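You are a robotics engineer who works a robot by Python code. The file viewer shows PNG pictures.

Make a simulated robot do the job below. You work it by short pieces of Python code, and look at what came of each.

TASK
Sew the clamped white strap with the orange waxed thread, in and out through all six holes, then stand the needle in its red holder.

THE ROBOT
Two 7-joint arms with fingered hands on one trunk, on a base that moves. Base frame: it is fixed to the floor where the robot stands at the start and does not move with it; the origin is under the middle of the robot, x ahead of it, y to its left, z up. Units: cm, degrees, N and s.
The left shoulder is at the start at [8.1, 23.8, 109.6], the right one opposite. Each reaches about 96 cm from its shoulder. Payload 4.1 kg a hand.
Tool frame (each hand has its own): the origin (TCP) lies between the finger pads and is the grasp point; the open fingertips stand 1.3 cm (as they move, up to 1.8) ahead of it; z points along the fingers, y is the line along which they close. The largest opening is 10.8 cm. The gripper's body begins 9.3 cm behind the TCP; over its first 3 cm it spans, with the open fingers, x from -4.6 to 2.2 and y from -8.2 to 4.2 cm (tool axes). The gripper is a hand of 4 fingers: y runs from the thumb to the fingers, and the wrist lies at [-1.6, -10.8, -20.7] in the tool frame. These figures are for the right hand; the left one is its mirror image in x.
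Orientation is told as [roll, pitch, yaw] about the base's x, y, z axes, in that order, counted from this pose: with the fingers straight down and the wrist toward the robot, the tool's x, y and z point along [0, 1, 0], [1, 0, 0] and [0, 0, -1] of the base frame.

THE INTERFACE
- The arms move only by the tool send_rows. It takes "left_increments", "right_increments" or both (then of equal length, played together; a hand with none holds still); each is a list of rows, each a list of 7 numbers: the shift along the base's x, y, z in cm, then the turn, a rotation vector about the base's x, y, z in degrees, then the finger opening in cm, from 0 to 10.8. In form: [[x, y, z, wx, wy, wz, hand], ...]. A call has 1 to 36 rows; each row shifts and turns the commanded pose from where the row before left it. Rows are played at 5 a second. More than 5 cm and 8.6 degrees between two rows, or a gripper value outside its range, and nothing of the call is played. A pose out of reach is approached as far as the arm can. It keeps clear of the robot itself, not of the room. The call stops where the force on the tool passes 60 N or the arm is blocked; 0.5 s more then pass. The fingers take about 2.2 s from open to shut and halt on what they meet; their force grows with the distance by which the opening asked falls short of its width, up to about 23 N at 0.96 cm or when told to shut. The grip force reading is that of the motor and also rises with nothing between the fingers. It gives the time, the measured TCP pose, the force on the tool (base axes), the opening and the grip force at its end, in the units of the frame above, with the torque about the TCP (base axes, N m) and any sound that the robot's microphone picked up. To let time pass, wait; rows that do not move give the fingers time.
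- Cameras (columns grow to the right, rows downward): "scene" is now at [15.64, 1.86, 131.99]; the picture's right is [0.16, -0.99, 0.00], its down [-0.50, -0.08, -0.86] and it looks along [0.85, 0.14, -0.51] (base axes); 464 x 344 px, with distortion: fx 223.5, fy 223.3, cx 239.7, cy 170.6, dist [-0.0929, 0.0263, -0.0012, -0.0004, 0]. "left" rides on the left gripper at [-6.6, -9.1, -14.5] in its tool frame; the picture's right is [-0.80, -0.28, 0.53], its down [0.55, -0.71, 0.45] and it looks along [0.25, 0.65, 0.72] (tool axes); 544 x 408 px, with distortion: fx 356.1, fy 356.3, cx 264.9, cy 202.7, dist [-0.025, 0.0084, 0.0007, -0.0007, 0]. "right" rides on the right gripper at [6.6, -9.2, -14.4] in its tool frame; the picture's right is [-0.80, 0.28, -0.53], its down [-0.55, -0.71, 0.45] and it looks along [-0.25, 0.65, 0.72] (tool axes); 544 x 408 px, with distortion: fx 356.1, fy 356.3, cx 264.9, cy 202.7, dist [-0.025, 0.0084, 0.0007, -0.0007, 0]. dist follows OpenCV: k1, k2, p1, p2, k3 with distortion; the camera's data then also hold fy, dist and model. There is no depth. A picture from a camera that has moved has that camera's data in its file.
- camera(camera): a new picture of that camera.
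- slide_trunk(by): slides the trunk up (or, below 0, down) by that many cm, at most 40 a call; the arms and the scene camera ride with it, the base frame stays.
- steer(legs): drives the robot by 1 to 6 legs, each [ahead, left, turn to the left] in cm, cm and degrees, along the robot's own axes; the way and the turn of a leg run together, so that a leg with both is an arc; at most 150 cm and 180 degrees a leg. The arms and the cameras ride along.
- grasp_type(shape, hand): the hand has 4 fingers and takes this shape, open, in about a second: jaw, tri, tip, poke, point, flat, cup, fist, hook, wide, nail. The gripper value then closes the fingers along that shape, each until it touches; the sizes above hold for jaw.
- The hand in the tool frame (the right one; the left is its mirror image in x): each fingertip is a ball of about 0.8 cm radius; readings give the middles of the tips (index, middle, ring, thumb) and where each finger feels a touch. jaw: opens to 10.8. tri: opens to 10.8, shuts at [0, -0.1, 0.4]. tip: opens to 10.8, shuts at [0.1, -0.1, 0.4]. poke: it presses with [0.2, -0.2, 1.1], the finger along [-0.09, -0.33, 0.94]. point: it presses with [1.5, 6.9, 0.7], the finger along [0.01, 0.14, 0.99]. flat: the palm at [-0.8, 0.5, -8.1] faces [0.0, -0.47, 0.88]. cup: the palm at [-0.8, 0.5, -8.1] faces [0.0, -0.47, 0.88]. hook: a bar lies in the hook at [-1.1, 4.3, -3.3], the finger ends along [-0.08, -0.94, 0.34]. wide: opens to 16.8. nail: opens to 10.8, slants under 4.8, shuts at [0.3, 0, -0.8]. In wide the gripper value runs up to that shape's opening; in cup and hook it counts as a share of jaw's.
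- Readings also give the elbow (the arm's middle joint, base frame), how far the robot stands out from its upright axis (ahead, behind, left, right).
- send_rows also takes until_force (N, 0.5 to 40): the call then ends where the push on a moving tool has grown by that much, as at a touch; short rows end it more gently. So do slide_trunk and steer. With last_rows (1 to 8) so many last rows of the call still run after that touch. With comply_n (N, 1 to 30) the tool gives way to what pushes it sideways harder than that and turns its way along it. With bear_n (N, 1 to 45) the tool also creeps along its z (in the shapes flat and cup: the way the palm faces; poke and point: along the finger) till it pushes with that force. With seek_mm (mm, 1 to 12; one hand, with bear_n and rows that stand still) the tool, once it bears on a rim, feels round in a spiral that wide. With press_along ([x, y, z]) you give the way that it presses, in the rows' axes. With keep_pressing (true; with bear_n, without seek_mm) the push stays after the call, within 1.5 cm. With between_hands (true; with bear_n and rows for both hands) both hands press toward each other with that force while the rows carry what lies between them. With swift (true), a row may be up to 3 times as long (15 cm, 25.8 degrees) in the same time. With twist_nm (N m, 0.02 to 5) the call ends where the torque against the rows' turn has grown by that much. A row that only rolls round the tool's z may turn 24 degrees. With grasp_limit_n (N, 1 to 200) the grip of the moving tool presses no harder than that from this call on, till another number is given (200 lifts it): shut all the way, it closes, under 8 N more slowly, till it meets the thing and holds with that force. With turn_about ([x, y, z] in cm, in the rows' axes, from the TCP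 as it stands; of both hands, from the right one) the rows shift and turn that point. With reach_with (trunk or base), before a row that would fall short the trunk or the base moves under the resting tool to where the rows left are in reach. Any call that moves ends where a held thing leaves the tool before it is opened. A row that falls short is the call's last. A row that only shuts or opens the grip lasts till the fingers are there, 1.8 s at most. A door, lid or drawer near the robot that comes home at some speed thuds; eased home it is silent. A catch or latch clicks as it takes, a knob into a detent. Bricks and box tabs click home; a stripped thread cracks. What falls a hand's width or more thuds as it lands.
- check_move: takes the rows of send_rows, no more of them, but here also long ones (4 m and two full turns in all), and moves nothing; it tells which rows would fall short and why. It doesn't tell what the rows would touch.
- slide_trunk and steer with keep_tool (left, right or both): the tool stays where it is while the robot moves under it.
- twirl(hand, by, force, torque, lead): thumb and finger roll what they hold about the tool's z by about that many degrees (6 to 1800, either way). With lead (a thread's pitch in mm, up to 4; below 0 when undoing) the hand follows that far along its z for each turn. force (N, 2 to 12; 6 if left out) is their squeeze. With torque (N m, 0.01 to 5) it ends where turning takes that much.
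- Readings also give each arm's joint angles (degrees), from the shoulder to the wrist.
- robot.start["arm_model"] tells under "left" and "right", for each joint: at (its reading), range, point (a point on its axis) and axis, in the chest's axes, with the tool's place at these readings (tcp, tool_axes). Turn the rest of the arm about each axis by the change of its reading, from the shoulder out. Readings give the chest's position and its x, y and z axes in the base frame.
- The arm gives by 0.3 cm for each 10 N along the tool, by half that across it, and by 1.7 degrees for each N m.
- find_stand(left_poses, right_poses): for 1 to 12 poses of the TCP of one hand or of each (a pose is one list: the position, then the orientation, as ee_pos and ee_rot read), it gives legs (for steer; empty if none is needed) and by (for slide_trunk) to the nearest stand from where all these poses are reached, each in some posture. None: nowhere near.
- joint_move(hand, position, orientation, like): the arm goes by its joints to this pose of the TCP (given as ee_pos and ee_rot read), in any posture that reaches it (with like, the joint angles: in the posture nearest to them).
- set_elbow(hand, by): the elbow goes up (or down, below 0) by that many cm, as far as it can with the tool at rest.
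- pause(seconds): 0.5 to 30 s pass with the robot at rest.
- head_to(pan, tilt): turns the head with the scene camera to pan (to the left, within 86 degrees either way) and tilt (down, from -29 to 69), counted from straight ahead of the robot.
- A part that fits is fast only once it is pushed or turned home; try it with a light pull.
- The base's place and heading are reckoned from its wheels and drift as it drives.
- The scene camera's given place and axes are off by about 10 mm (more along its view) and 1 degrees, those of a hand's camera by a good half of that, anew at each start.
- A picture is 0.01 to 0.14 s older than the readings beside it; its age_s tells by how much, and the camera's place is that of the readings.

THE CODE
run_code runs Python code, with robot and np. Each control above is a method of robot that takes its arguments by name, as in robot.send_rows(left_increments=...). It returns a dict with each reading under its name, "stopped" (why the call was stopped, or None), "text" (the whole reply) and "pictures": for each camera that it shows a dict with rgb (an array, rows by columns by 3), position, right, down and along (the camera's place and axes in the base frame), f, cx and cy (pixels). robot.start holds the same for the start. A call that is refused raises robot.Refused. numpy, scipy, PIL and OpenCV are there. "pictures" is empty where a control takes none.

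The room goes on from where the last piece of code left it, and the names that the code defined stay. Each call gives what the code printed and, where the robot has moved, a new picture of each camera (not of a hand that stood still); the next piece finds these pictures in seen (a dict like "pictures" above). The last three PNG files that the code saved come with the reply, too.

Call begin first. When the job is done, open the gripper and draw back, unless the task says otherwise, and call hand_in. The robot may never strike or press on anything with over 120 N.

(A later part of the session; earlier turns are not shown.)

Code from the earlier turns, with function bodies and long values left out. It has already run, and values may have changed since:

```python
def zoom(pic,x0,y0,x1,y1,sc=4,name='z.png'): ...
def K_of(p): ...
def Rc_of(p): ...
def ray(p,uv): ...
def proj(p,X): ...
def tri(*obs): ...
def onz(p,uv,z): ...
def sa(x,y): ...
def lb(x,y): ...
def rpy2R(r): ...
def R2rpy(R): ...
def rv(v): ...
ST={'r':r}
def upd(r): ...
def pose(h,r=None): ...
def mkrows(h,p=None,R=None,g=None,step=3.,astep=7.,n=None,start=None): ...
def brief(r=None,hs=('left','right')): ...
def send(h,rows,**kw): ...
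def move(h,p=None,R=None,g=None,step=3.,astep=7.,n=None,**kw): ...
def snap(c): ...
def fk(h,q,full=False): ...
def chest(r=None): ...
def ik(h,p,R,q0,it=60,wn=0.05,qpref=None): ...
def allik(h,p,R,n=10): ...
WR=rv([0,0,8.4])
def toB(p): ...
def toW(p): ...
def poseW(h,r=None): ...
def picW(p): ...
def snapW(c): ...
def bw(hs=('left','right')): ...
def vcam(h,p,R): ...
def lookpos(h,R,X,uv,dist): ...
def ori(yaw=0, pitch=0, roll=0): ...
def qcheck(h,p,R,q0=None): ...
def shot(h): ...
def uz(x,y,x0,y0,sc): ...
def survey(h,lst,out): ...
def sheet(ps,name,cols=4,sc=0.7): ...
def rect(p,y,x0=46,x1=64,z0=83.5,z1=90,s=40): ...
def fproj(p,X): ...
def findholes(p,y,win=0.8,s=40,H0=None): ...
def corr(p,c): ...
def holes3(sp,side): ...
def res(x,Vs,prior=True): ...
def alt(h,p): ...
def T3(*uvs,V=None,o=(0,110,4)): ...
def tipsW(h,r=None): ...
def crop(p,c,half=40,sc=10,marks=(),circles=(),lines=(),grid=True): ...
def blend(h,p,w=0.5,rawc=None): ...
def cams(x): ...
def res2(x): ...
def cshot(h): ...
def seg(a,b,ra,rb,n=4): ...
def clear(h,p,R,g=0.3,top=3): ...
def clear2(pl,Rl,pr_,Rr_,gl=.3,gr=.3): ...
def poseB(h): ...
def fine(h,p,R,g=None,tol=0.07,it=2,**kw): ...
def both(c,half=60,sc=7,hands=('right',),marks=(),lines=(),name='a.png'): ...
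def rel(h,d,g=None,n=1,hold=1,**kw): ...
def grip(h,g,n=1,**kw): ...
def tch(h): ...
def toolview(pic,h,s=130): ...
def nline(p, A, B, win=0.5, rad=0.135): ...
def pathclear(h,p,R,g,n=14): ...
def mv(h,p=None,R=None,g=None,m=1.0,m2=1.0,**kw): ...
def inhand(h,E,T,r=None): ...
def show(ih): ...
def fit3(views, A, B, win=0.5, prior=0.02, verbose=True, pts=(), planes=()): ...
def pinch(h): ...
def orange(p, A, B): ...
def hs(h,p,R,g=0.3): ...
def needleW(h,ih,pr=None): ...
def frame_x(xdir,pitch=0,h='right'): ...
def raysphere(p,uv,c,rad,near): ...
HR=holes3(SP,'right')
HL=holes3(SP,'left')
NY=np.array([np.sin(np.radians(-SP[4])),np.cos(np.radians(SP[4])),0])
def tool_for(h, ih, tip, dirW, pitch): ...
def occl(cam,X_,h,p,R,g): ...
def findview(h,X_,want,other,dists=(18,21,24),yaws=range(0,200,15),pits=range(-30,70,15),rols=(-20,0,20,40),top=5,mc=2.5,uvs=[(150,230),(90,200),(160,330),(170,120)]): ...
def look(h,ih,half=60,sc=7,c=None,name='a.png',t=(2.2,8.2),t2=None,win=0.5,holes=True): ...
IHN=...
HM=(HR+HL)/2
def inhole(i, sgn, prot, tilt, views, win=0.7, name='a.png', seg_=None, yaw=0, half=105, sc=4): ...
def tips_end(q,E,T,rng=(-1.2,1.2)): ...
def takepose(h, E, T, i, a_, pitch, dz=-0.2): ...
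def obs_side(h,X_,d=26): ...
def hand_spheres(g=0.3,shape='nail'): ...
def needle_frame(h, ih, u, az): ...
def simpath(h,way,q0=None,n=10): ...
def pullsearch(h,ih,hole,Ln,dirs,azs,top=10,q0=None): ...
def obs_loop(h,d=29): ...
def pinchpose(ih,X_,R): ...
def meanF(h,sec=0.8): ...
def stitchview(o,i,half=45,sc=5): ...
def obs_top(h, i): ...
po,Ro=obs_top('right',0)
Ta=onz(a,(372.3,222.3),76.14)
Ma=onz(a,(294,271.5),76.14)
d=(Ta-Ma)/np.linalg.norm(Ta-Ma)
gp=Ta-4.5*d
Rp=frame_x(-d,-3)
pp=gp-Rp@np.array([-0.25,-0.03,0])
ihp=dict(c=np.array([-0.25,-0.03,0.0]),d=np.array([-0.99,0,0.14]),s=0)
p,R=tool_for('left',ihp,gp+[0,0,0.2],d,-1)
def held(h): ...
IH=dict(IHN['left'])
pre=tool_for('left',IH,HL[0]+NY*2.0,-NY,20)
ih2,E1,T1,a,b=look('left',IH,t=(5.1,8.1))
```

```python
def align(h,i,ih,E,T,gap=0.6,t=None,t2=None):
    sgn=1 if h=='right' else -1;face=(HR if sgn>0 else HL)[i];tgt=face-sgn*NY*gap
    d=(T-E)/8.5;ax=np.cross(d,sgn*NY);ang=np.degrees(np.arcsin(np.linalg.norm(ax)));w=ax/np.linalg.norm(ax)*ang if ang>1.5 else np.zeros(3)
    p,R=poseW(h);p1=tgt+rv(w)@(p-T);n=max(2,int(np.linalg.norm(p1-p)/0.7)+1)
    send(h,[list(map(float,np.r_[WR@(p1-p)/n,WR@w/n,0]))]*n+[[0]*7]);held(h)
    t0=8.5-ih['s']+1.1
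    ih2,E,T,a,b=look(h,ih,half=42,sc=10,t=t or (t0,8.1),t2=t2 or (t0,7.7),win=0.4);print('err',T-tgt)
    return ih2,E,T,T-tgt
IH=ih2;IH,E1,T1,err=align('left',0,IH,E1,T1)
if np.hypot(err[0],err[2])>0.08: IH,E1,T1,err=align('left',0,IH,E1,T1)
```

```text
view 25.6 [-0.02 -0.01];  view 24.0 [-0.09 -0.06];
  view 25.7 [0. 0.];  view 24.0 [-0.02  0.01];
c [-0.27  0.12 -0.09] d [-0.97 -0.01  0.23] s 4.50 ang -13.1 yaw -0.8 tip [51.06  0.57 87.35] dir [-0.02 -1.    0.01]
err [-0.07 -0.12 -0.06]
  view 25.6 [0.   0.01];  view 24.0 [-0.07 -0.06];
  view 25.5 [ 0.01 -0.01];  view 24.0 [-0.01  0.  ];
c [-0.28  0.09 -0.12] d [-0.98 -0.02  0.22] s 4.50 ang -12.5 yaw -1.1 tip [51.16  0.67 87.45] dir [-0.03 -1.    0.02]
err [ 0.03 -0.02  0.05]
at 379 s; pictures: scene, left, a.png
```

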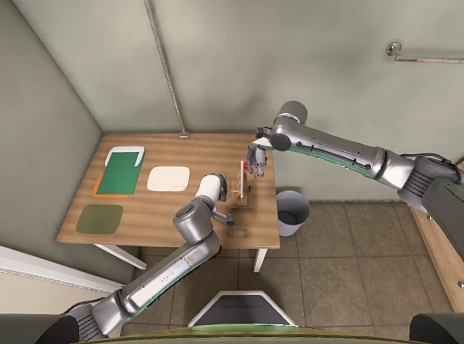

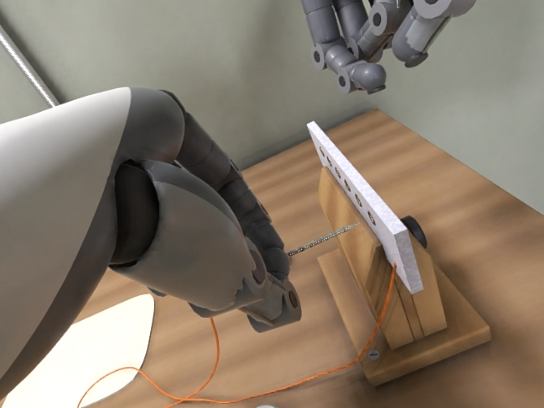

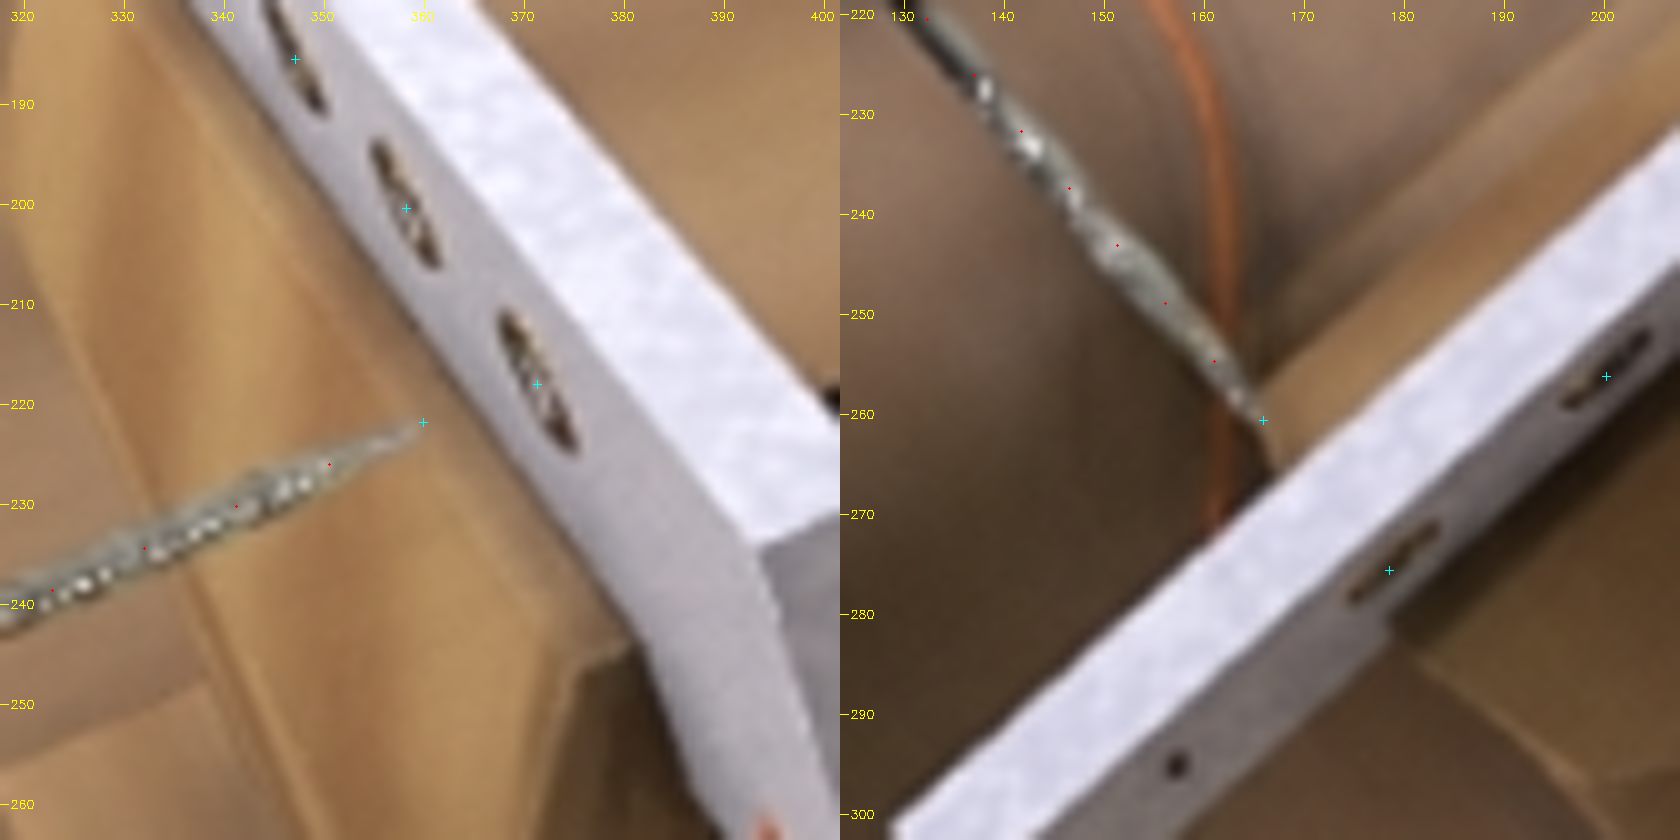

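```python
def push(h,i,ih,E,T,b_=1.2):
    sgn=1 if h=='right' else -1;face=(HR if sgn>0 else HL)[i];d=(T-E)/8.5
    pc=T-ih['s']*d;tgt=face-d*b_+[0,0,-0.03];tgt=HM[i]-d*(b_+0.34)+[0,0,-0.03]
    v=tgt-pc;r=rel(h,v,n=int(np.linalg.norm(v)/0.35)+1,hold=1,until_force=2.5);held(h);tch(h)
    E,T=needleW(h,ih);prot=(T-HM[i])@(sgn*NY)-0.34;print('protrusion',prot);return prot,r['stopped']
prot,st=push('left',0,IH,E1,T1)
a=cshot('left');b=cshot('right');E1,T1=needleW('left',IH)
sheet([crop(q,fproj(q,HM[0])[0],70,6,lines=[(E1,T1)],marks=[T1]) for q in (a,b)],'b.png',2,1)
```

```text
left tips [-0.41, 0.67, -0.78] [-0.34, -0.49, -0.94] touch [[-0.18, 0.14, -0.18], None, None, [-0.11, -0.06, -0.13]] w 0.01 gf 4.0 F [-0.86  0.33 -0.1 ] mean None
protrusion 2.5420819699101216
at 382 s; pictures: scene, left, b.png
```

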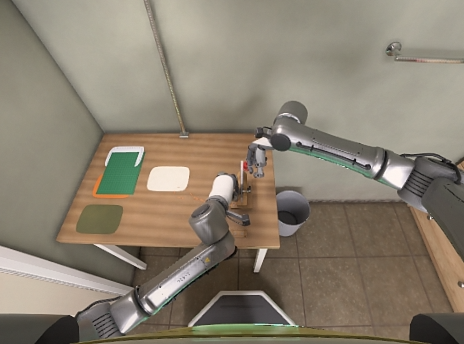

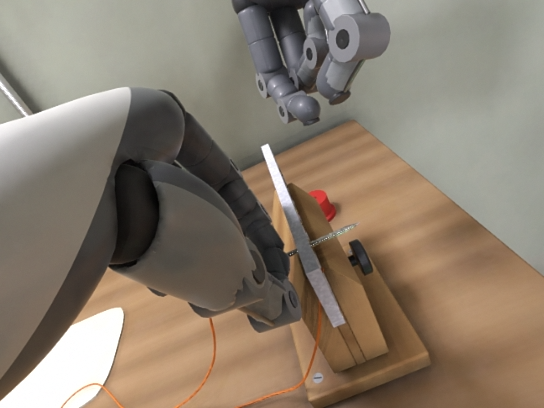

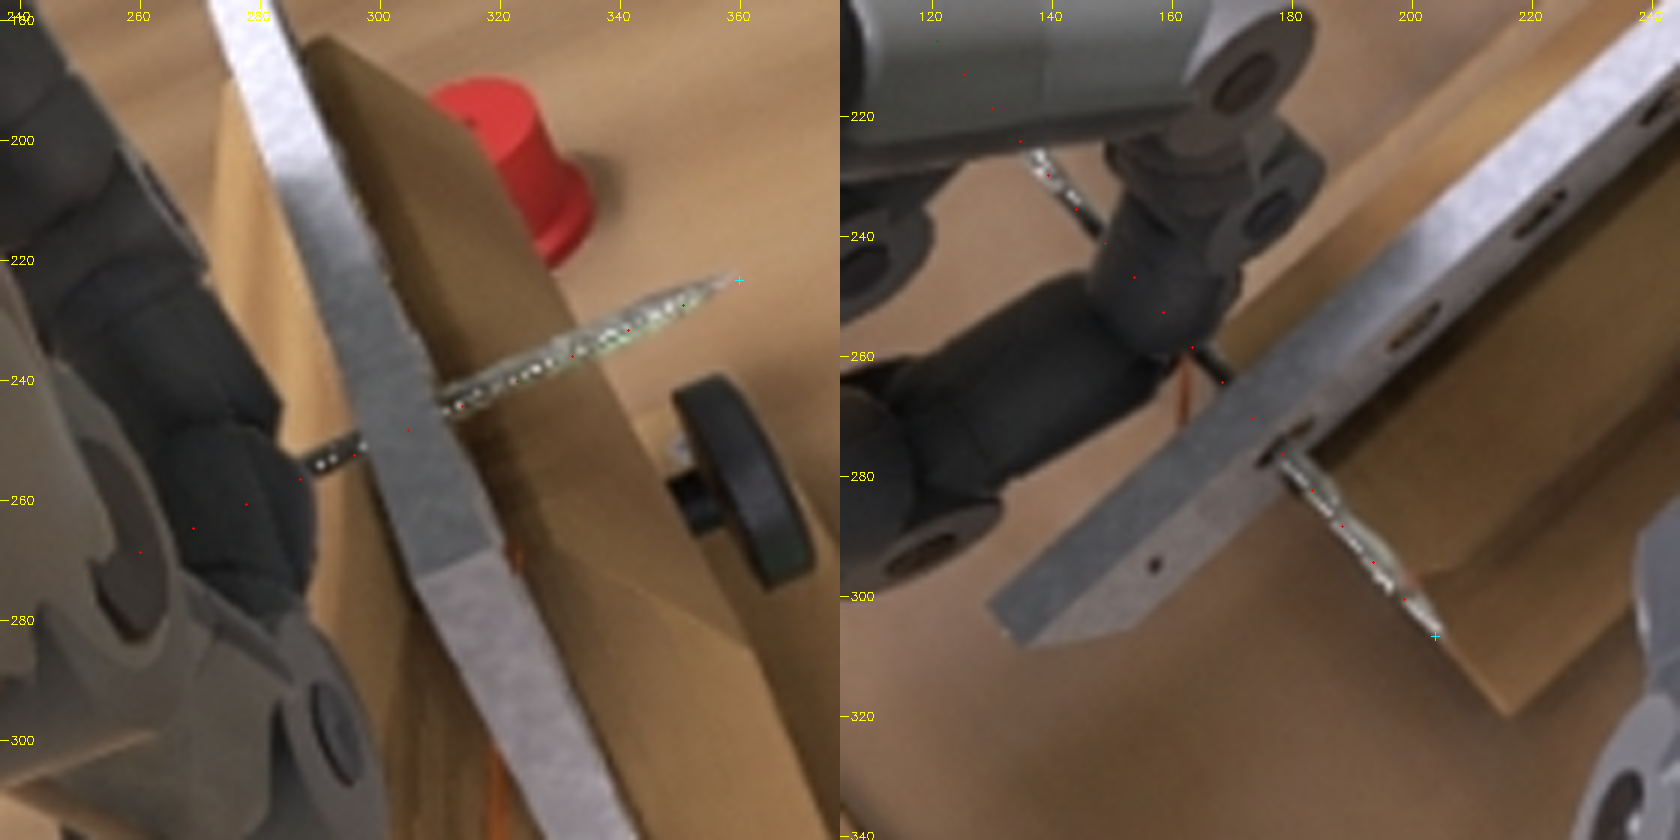

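```python
grip('left',1.2,1);upd(robot.pause(seconds=0.8));tch('left')
a=cshot('left');b=cshot('right')
E1,T1=inhole(0,-1,2.55,22,[a,b],seg_=[(6.3,8.2),(6.3,8.2)],half=70,sc=6,win=0.6);print(show(inhand('left',E1,T1)))
```

```text
left tips [-0.33, 1.39, -0.76] [-0.17, -1.41, -0.93] touch None w 1.22 gf 0.1 F [ 0.21  0.07 -0.1 ] mean [-0.09  0.28  0.18]
  view 24.3 [0.11 0.32];  view 25.1 [0.17 0.4 ];
  view 24.8 [0. 0.];  view 24.8 [0.01 0.  ];
tilt 24.2 yaw 8.4 off hole [ 0.07 -0.   -0.  ]
c [-0.41 -0.21  0.45] d [-0.96  0.25 -0.12] s 4.35 ang 7.0 yaw 14.3
at 384 s; pictures: scene, left, a.png
```

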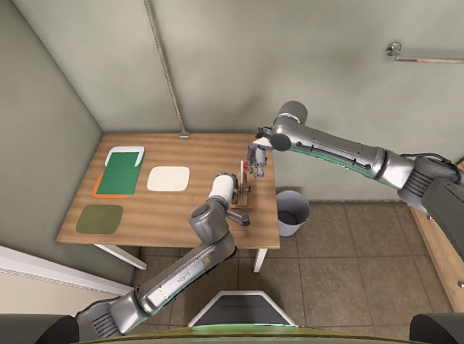

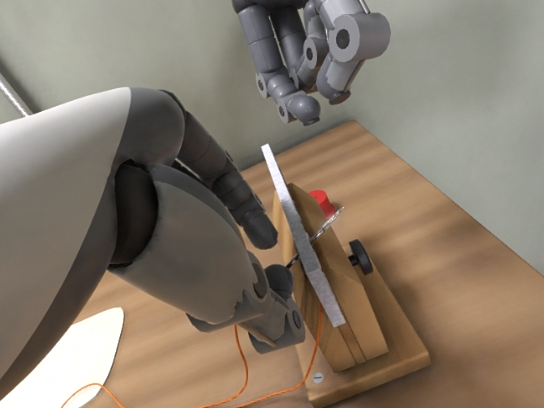

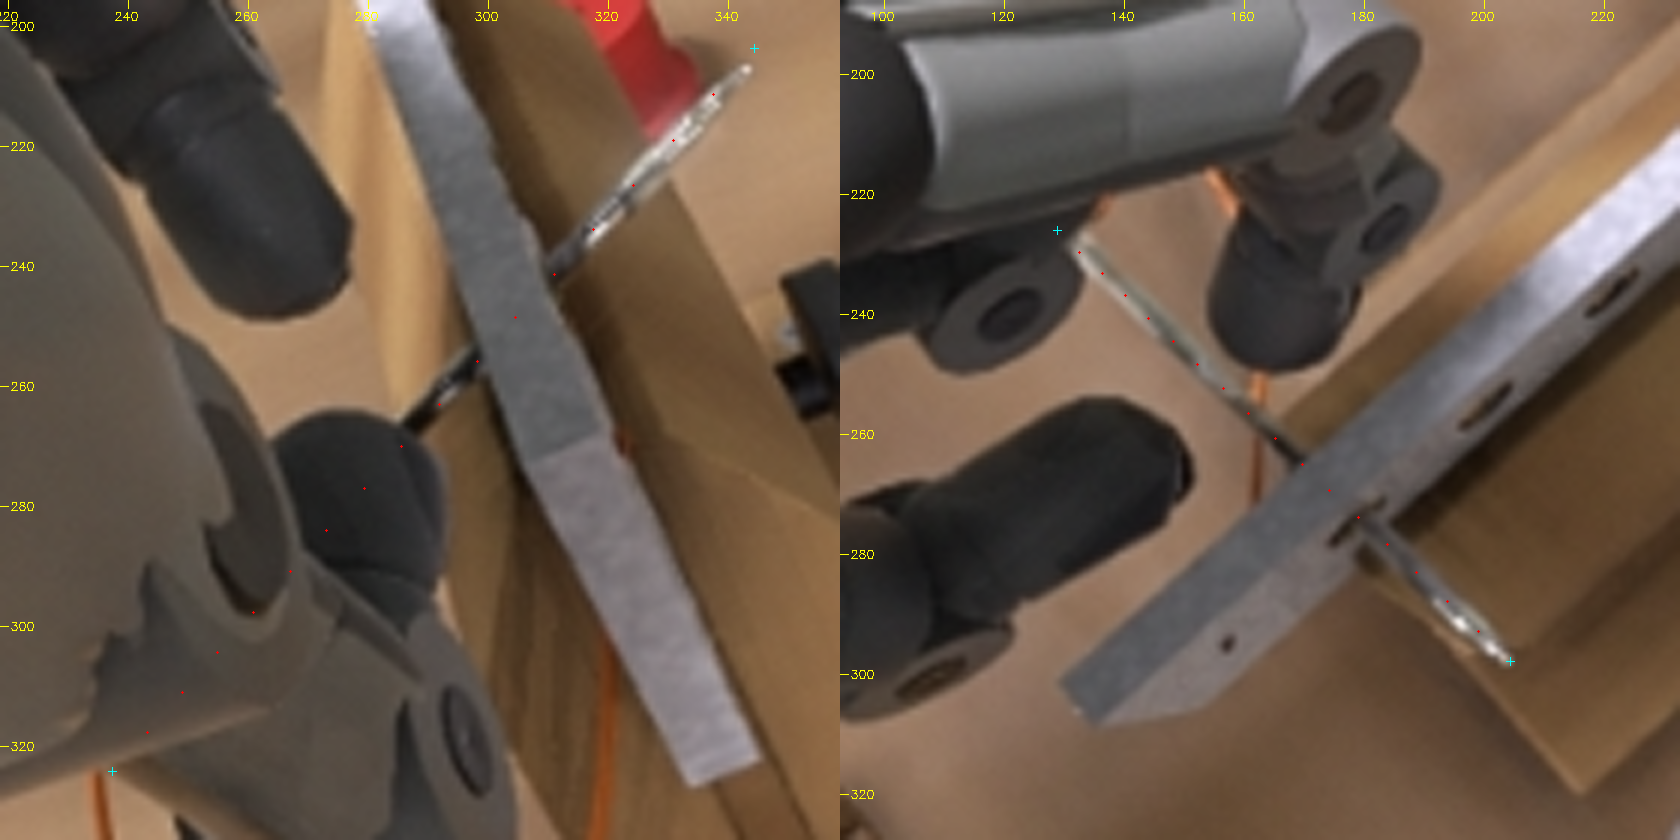

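```python
def regrabpose(h,E,T,s,pitch=15,dz=-0.18):
    d=(T-E)/8.5;ih=dict(IHN[h]);ih['c']=ih['c']+[0,-0.08,dz];return tool_for(h,ih,T-s*d,d,pitch)
d=(T1-E1)/8.5;E1=E1-0.1*d;T1=T1-0.1*d
p2,R2=regrabpose('left',E1,T1,7.25);print(p2,R2rpy(R2),clear('left',p2,R2,1.3),qcheck('left',p2,R2))
rel('left',[0,0.3,1.0],hold=0,g=1.3);mv('left',p2-1.6*R2[:,2],R2,step=1,astep=5,m=0.3);print(fine('left',p2-1.6*R2[:,2],R2,it=1))
a=cshot('left');b=cshot('right')
E1,T1=inhole(0,-1,2.45,24,[a,b],seg_=[(2.6,5.0),(0.5,4.6)],half=70,sc=6,win=0.5,yaw=8);print(show(inhand('left',E1,T1)))
```

```text
[50.72  3.91 85.17] [-36.53 -12.91  14.97] [(1.59, 'clamp'), (2.63, 'clampT'), (2.7, 'strap')] (array([ -6.,  14., -42., 101., -30., -35.,  86.]), np.float64(0.0), 37, array([ 5.25, 31.2 , 98.79]))
[ 0.01 -0.1  -0.05]
  view 25.1 [0.14 0.09];  view 20.2 [0.13 0.11];
  view 25.1 [0. 0.];  view 20.2 [0.   0.01];
tilt 22.7 yaw 7.3 off hole [ 0.09 -0.    0.01]
c [0.01 0.12 1.25] d [-0.98 -0.05  0.21] s 7.68 ang -12.3 yaw -2.8
at 387 s; pictures: scene, left, a.png
```

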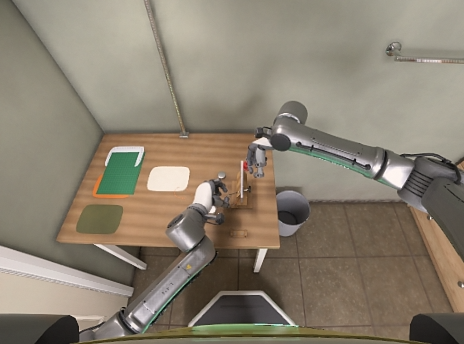

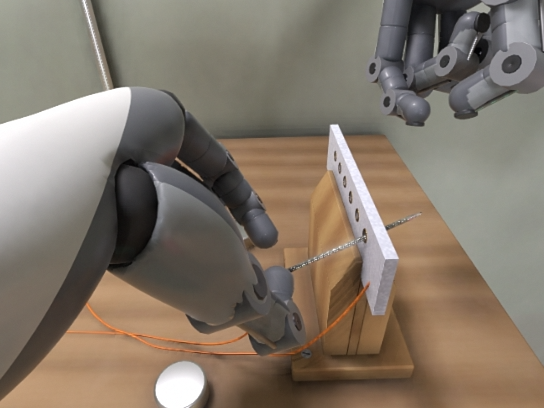

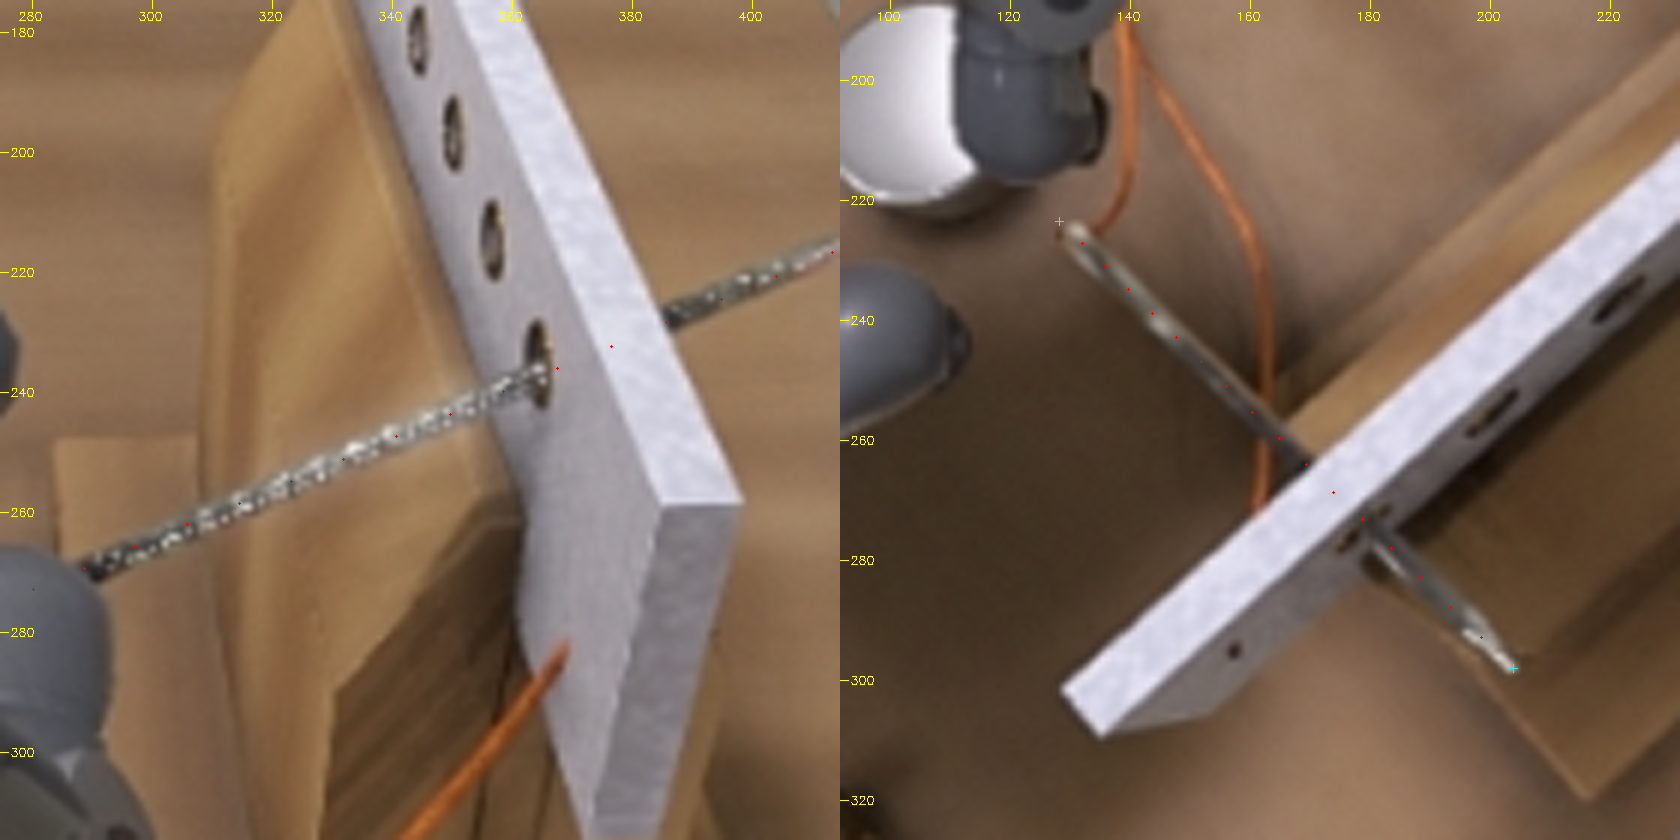

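```python
def refit(i,E,T,views,segs,win=0.35,name='a.png',draw=True,wh=0.4):
    E,T=fit3([(q,*s) for q,s in zip(views,segs)],E,T,win=win,pts=[(HM[i],wh)]);d=(T-E)/8.5;sgn=np.sign(d@NY)
    c=E+d*((HM[i]-E)@NY)/(d@NY);print('tilt %.1f yaw %.1f'%(np.degrees(np.arcsin(d[2])),np.degrees(np.arctan2(np.cross(sgn*NY,d)[2],sgn*NY@d))),'off hole',c-HM[i],'prot %.2f'%((T-c)@d-0.34))
    if draw: sheet([crop(q,fproj(q,(E+T)/2)[0],70,6,lines=[(E,T)],marks=[T,E+0.15*d]) for q in views],name,2,1)
    return E,T
def grab(h,i,E,T,p,R,segs,zt=-0.25,lim=8,lift=0.25,m=0.15):
    o='left' if h=='right' else 'right'
    r=mv(h,p,R,step=0.6,m=m,until_force=3)
    for k in range(3):
        a=cshot(h);b=cshot(o);E,T=refit(i,E,T,[a,b],segs);ih=inhand(h,E,T);print(show(ih))
        pB,RB=poseB(h);c=RB.T@(T-ih['s']*(T-E)/8.5-pB);c=0.5*(c+ih['c']);e=np.array([0,c[1]-0.02,c[2]-zt])
        if abs(e[1])<0.15 and abs(e[2])<0.085: break
        assert np.linalg.norm(e)<0.7,e
        r=rel(h,RB@e,hold=1,until_force=3)
    else: raise Exception('not centred')
    grip(h,0,3,grasp_limit_n=lim);tch(h);held(h)
    rel(h,-lift*poseW(h)[1][:,2],hold=1);held(h);tch(h)
    return E,T,ih
p2,R2=regrabpose('left',E1,T1,7.25)
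E1,T1,ih=grab('left',0,E1,T1,p2,R2,[(2.6,5.0),(2.4,4.6)])
a=cshot('left');b=cshot('right');E1,T1=refit(0,E1,T1,[a,b],[(2.6,5.0),(2.4,4.6)],name='b.png');ih=inhand('left',E1,T1);print(show(ih))
```

```text
view 26.2 [0.04 0.03];  view 22.9 [0.01 0.01];
  view 26.2 [-0.01  0.01];  view 22.9 [0.   0.01];
tilt 22.8 yaw 6.7 off hole [ 0.08 -0.    0.04] prot 2.42
c [-0.3   0.02 -0.21] d [-0.98 -0.04  0.2 ] s 7.13 ang -11.5 yaw -2.2
left tips [-0.37, 0.49, -0.77] [-0.14, -0.7, -0.91] touch [[-0.13, 0.12, -0.26], None, None, [-0.17, -0.08, -0.13]] w 0.0 gf 7.9 F [-0.17  0.93  0.2 ] mean [0.11 0.16 0.21]
left tips [-0.37, 0.48, -0.83] [-0.16, -0.68, -0.84] touch [[0.0, -0.06, -0.07], None, None, [0.03, -0.03, -0.07]] w 0.0 gf 8.3 F [0.3  0.66 0.3 ] mean None
  view 25.6 [-0.05 -0.07];  view 18.5 [-0.15 -0.09];
  view 25.6 [ 0.   -0.01];  view 18.3 [-0.01  0.01];
tilt 20.5 yaw 8.3 off hole [ 0.02 -0.   -0.03] prot 2.45
c [-0.27 -0.01 -0.06] d [-0.97 -0.02  0.24] s 7.32 ang -13.9 yaw -1.3
at 390 s; pictures: scene, left, a.png, b.png
```

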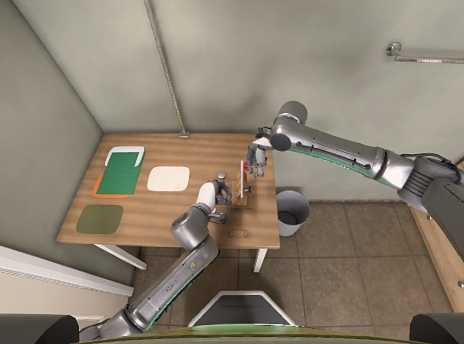

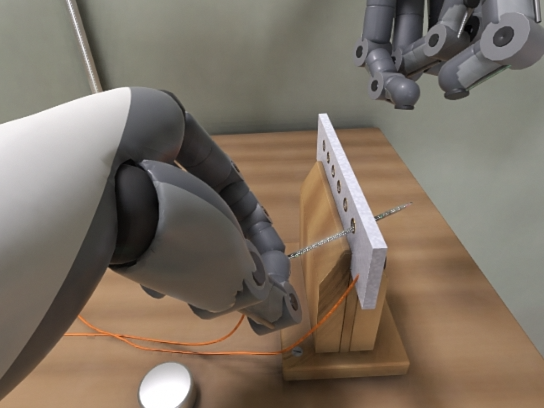

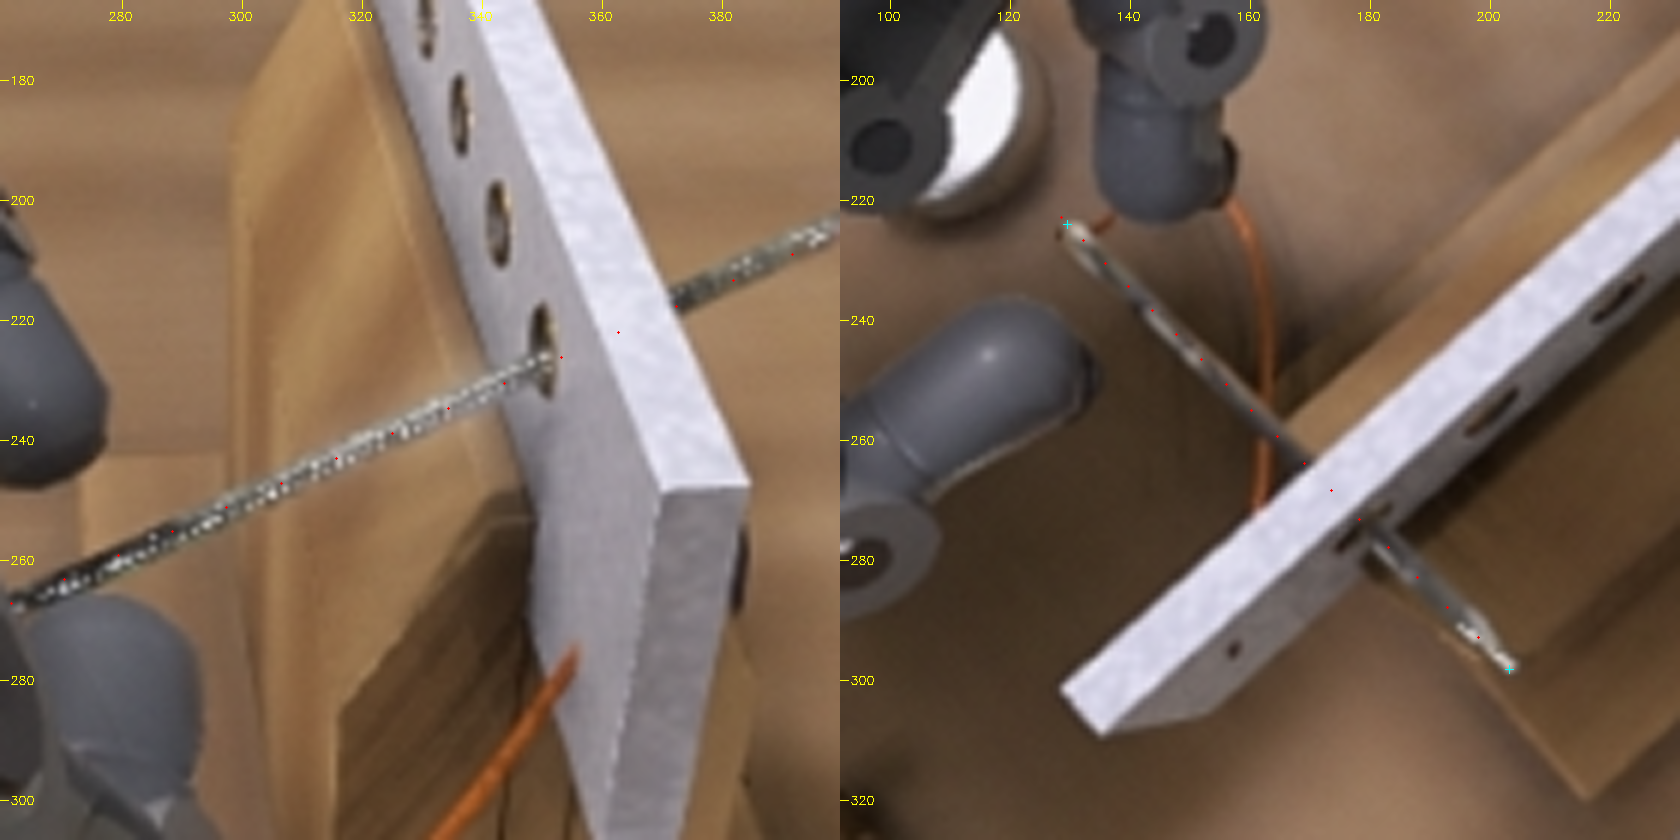

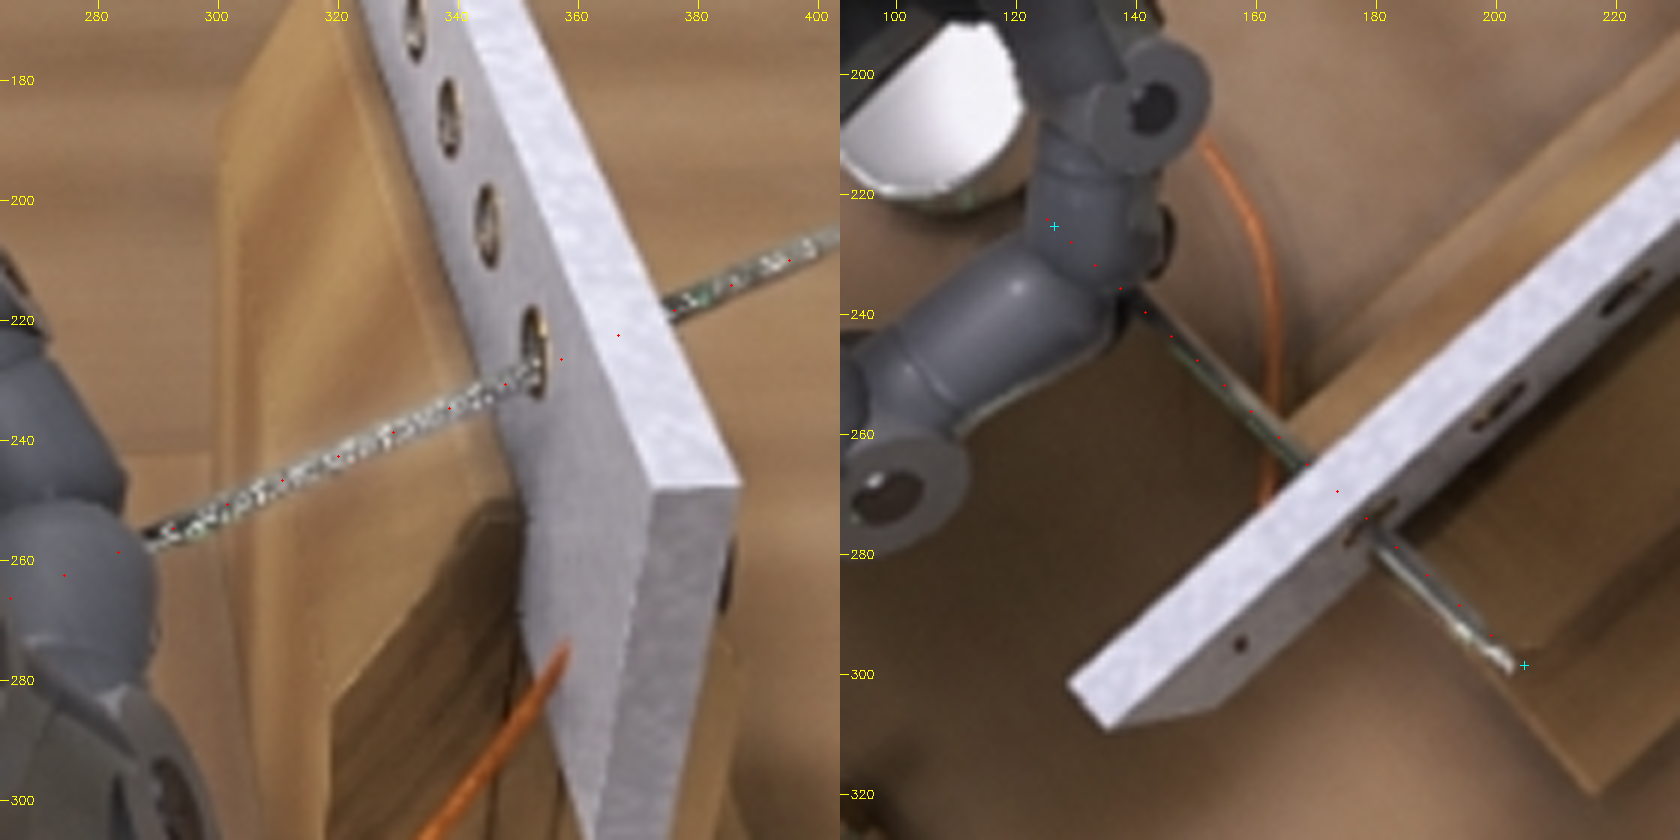

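```python
def pivot(h,i,ih,dirW,pitch=None):
    E,T=needleW(h,ih);d=(T-E)/8.5;dirW=np.array(dirW)/np.linalg.norm(dirW);ax=np.cross(d,dirW);ang=np.degrees(np.arcsin(np.linalg.norm(ax)));w=ax/np.linalg.norm(ax)*ang
    p,R=poseW(h);n=max(1,int(ang/4)+1);rows=[];pp=p
    for k in range(1,n+1):
        pk=HM[i]+rv(w*k/n)@(p-HM[i]);rows.append(list(map(float,np.r_[WR@(pk-pp),WR@w/n,0])));pp=pk
    r=send(h,rows+[[0]*7],until_force=3);held(h);return r
IH=ih;IH['s']=7.25
pivot('left',0,IH,-NY);tch('left')
E1,T1=needleW('left',IH);a=cshot('left');b=cshot('right');E1,T1=refit(0,E1,T1,[a,b],[(2.6,4.9),(2.6,4.2)],name='a.png');IH=inhand('left',E1,T1);print(show(IH))
print(clear2(poseW('left')[0]-NY*3,poseW('left')[1],*poseW('right')))
prot,st=push('left',0,IH,E1,T1)
grip('left',1.4,1);upd(robot.pause(seconds=0.8));tch('left')
a=cshot('left');b=cshot('right')
E1,T1=inhole(0,-1,prot,-23,[a,b],half=105,sc=4,win=0.7,name='b.png')
```

```text
left tips [-0.37, 0.48, -0.83] [-0.16, -0.68, -0.84] touch [[-0.18, 0.02, -0.19], None, None, [-0.1, -0.05, -0.08]] w 0.0 gf 8.1 F [-0.36  0.96 -0.4 ] mean None
  view 27.9 [-0.05 -0.09];  view 20.7 [ 0.01 -0.01];
  view 27.9 [ 0.01 -0.01];  view 20.6 [-0.01  0.01];
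tilt 0.7 yaw -1.8 off hole [ 0.   -0.   -0.06] prot 2.50
c [-0.25  0.    0.03] d [-0.97 -0.05  0.22] s 7.25 ang -12.6 yaw -2.6
(3.43, (5, 1))
left tips [-0.3, 0.39, -0.76] [-0.16, -0.68, -0.84] touch [[-0.12, -0.05, -0.06], None, None, [-0.1, -0.21, -0.14]] w 0.0 gf 8.2 F [-0.07 -0.49 -0.1 ] mean None
protrusion 5.5221423407624135
left tips [-0.18, 1.49, -0.75] [-0.06, -1.62, -0.88] touch None w 1.4 gf 0.1 F [ 0.66 -0.3   0.4 ] mean [0.07 0.04 0.  ]
  view 27.1 [-0.04 -0.08];  view 25.7 [ 0.01 -0.01];
  view 27.1 [-0.01  0.  ];  view 25.7 [0. 0.];
tilt -23.5 yaw -0.2 off hole [-0.    0.   -0.04]
at 397 s; pictures: scene, left, a.png, b.png
```

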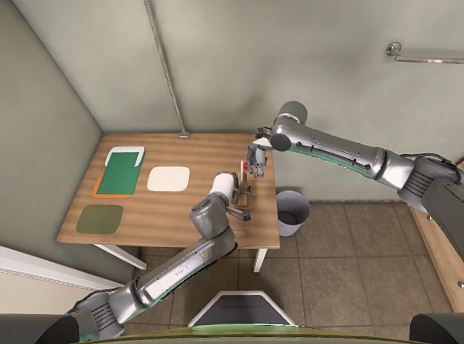

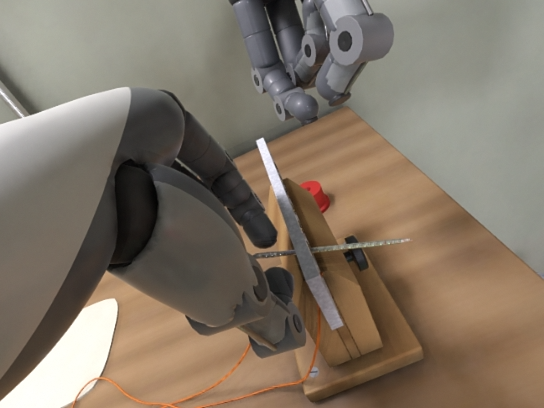

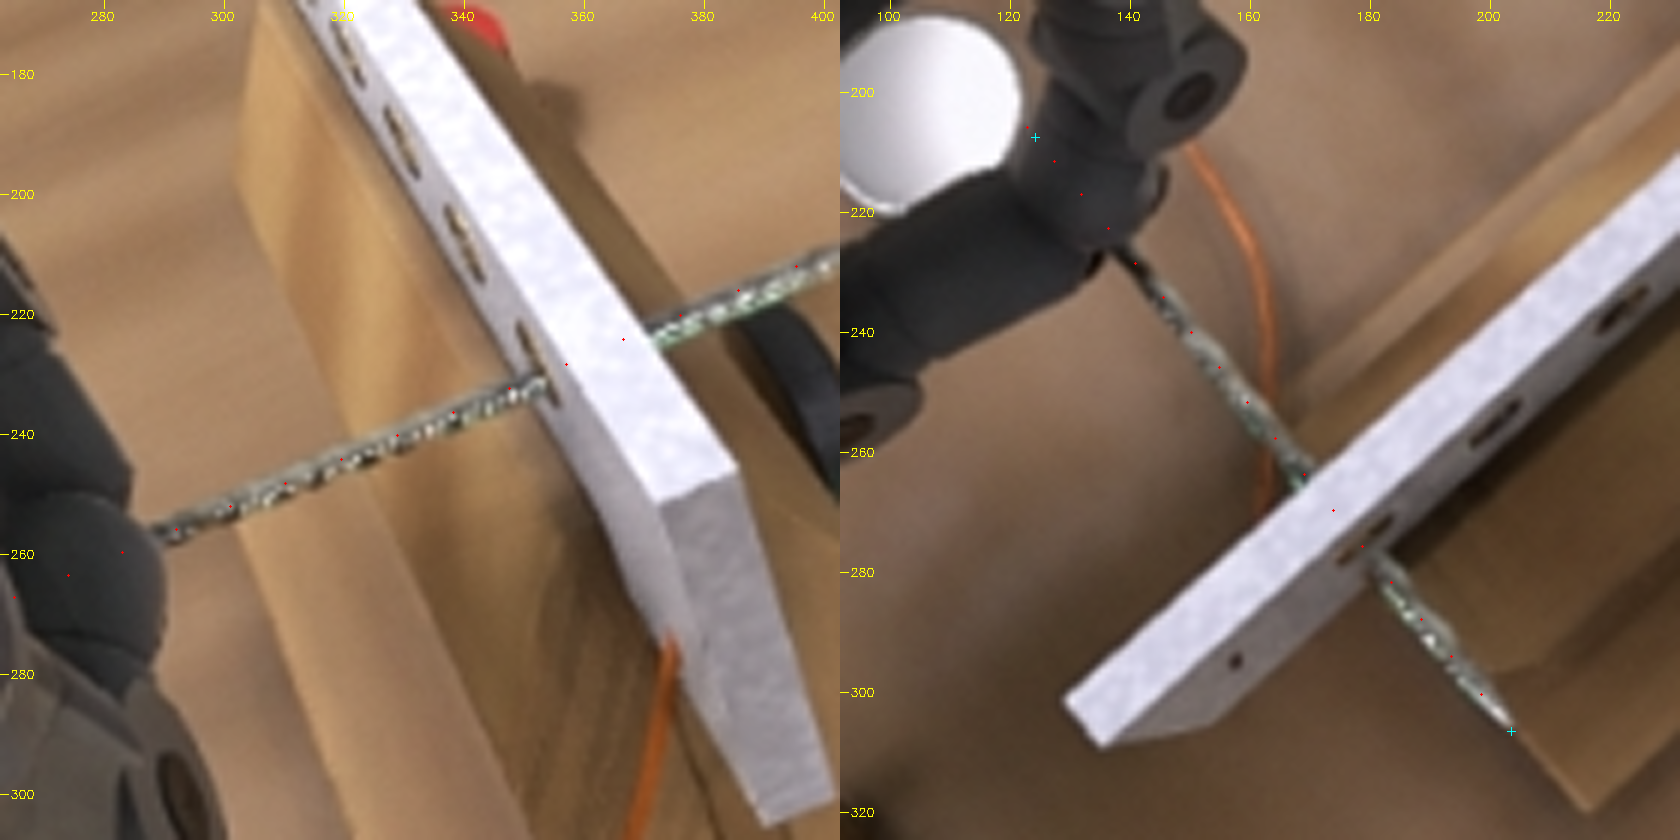

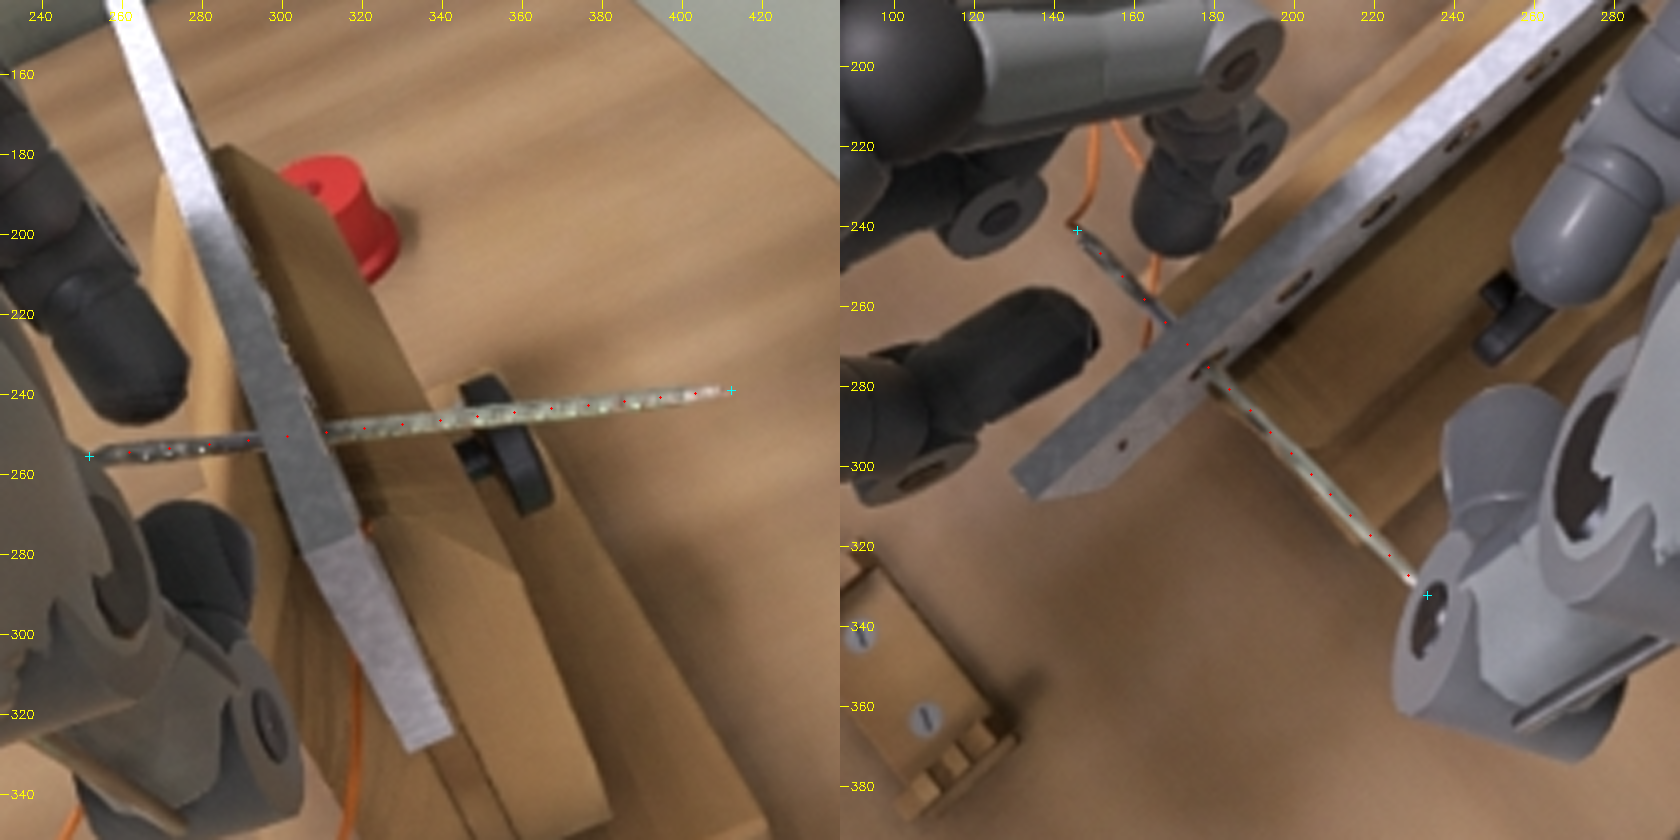

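```python
d=(T1-E1)/8.5;E1=E1-0.15*d;T1=T1-0.15*d
def withdraw(h):
    sg=1 if h=='left' else -1
    grip(h,2.0,1);p,R=poseW(h);mv(h,p+[0,sg*0.6,3.5],R,step=1,m=0.0);mv(h,p+[-1,sg*7,5],R,g=1.4,step=2)
def to_side(h,i):
    sg=1 if h=='left' else -1;face=(HR if h=='left' else HL)[i]
    po,Ro=obs_side(h,face+[0,-sg*3.0,-1.6],26+(0 if i<2 else 1.0*i));mv(h,[42,sg*10,91],Ro,g=1.4,step=2.5);mv(h,po,Ro,step=2)
def turn_empty(h,p,R):
    sg=1 if h=='left' else -1
    mv(h,[53,sg*11,96],ori(-sg*100,0,0),step=2,g=1.3);mv(h,p+[0,sg*3,3],R,step=2)
withdraw('left')
for a_ in (1.15,1.25,1.4):
    pt,Rt,s=takepose('right',E1,T1,0,a_,-4,dz=-0.15);print(a_,s,clear('right',pt,Rt,1.3))
pt,Rt,s=takepose('right',E1,T1,0,1.25,-4,dz=-0.15);ptu=pt-2.2*Rt[:,2]
turn_empty('right',ptu,Rt);to_side('left',0);mv('right',ptu,Rt,step=1.5,m=0.3);print(fine('right',ptu,Rt,it=1));bw()
a=cshot('right');b=cshot('left');E1,T1=refit(0,E1,T1,[a,b],[(5.6,8.1),(4.2,8.1)]);print(show(inhand('right',E1,T1)))
```

```text
1.15 4.076599122575031 [(0.16, 'strap'), (0.61, 'clampT'), (1.94, 'clamp')]
1.25 3.967519586953257 [(0.26, 'strap'), (0.63, 'clampT'), (1.89, 'clamp')]
1.4 3.8039002835206066 [(0.3, 'strap'), (0.66, 'clampT'), (1.83, 'clamp')]
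[-0.03 -0.02  0.04]
t 409.9 stopped: None
  left [41.02  5.08 86.62] [-24.8 -37.2  30.7] F [-0.34  0.45 -0.5 ] w 1.46 gf 0.0 q [-18.5, 9.8, -50.1, 94.7, -92.1, -55.8, 119.5] el [-4.03 27.39 99.29]
  right [51.   -2.01 88.58] [-12.1   3.2 175.7] F [-0.64 -0.21 -0.2 ] w 1.23 gf 0.1 q [55.9, 26.2, -69.6, 87.0, 96.9, -85.4, -114.6] el [ 40.97 -32.67 118.65]
  >> ["right joints allow a turn about the tool's z of: [190.0, -160.0]"]
  view 24.1 [-0.07 -0.06];  view 22.7 [0.01 0.  ];
  view 24.1 [-0.01  0.  ];  view 22.8 [0. 0.];
tilt -23.7 yaw -0.7 off hole [-0.03  0.    0.  ] prot 5.37
c [-0.15  0.09  1.79] d [ 0.98 -0.02  0.2 ] s 4.35 ang 11.7 yaw -1.1
at 410 s; pictures: scene, right, left, a.png
```

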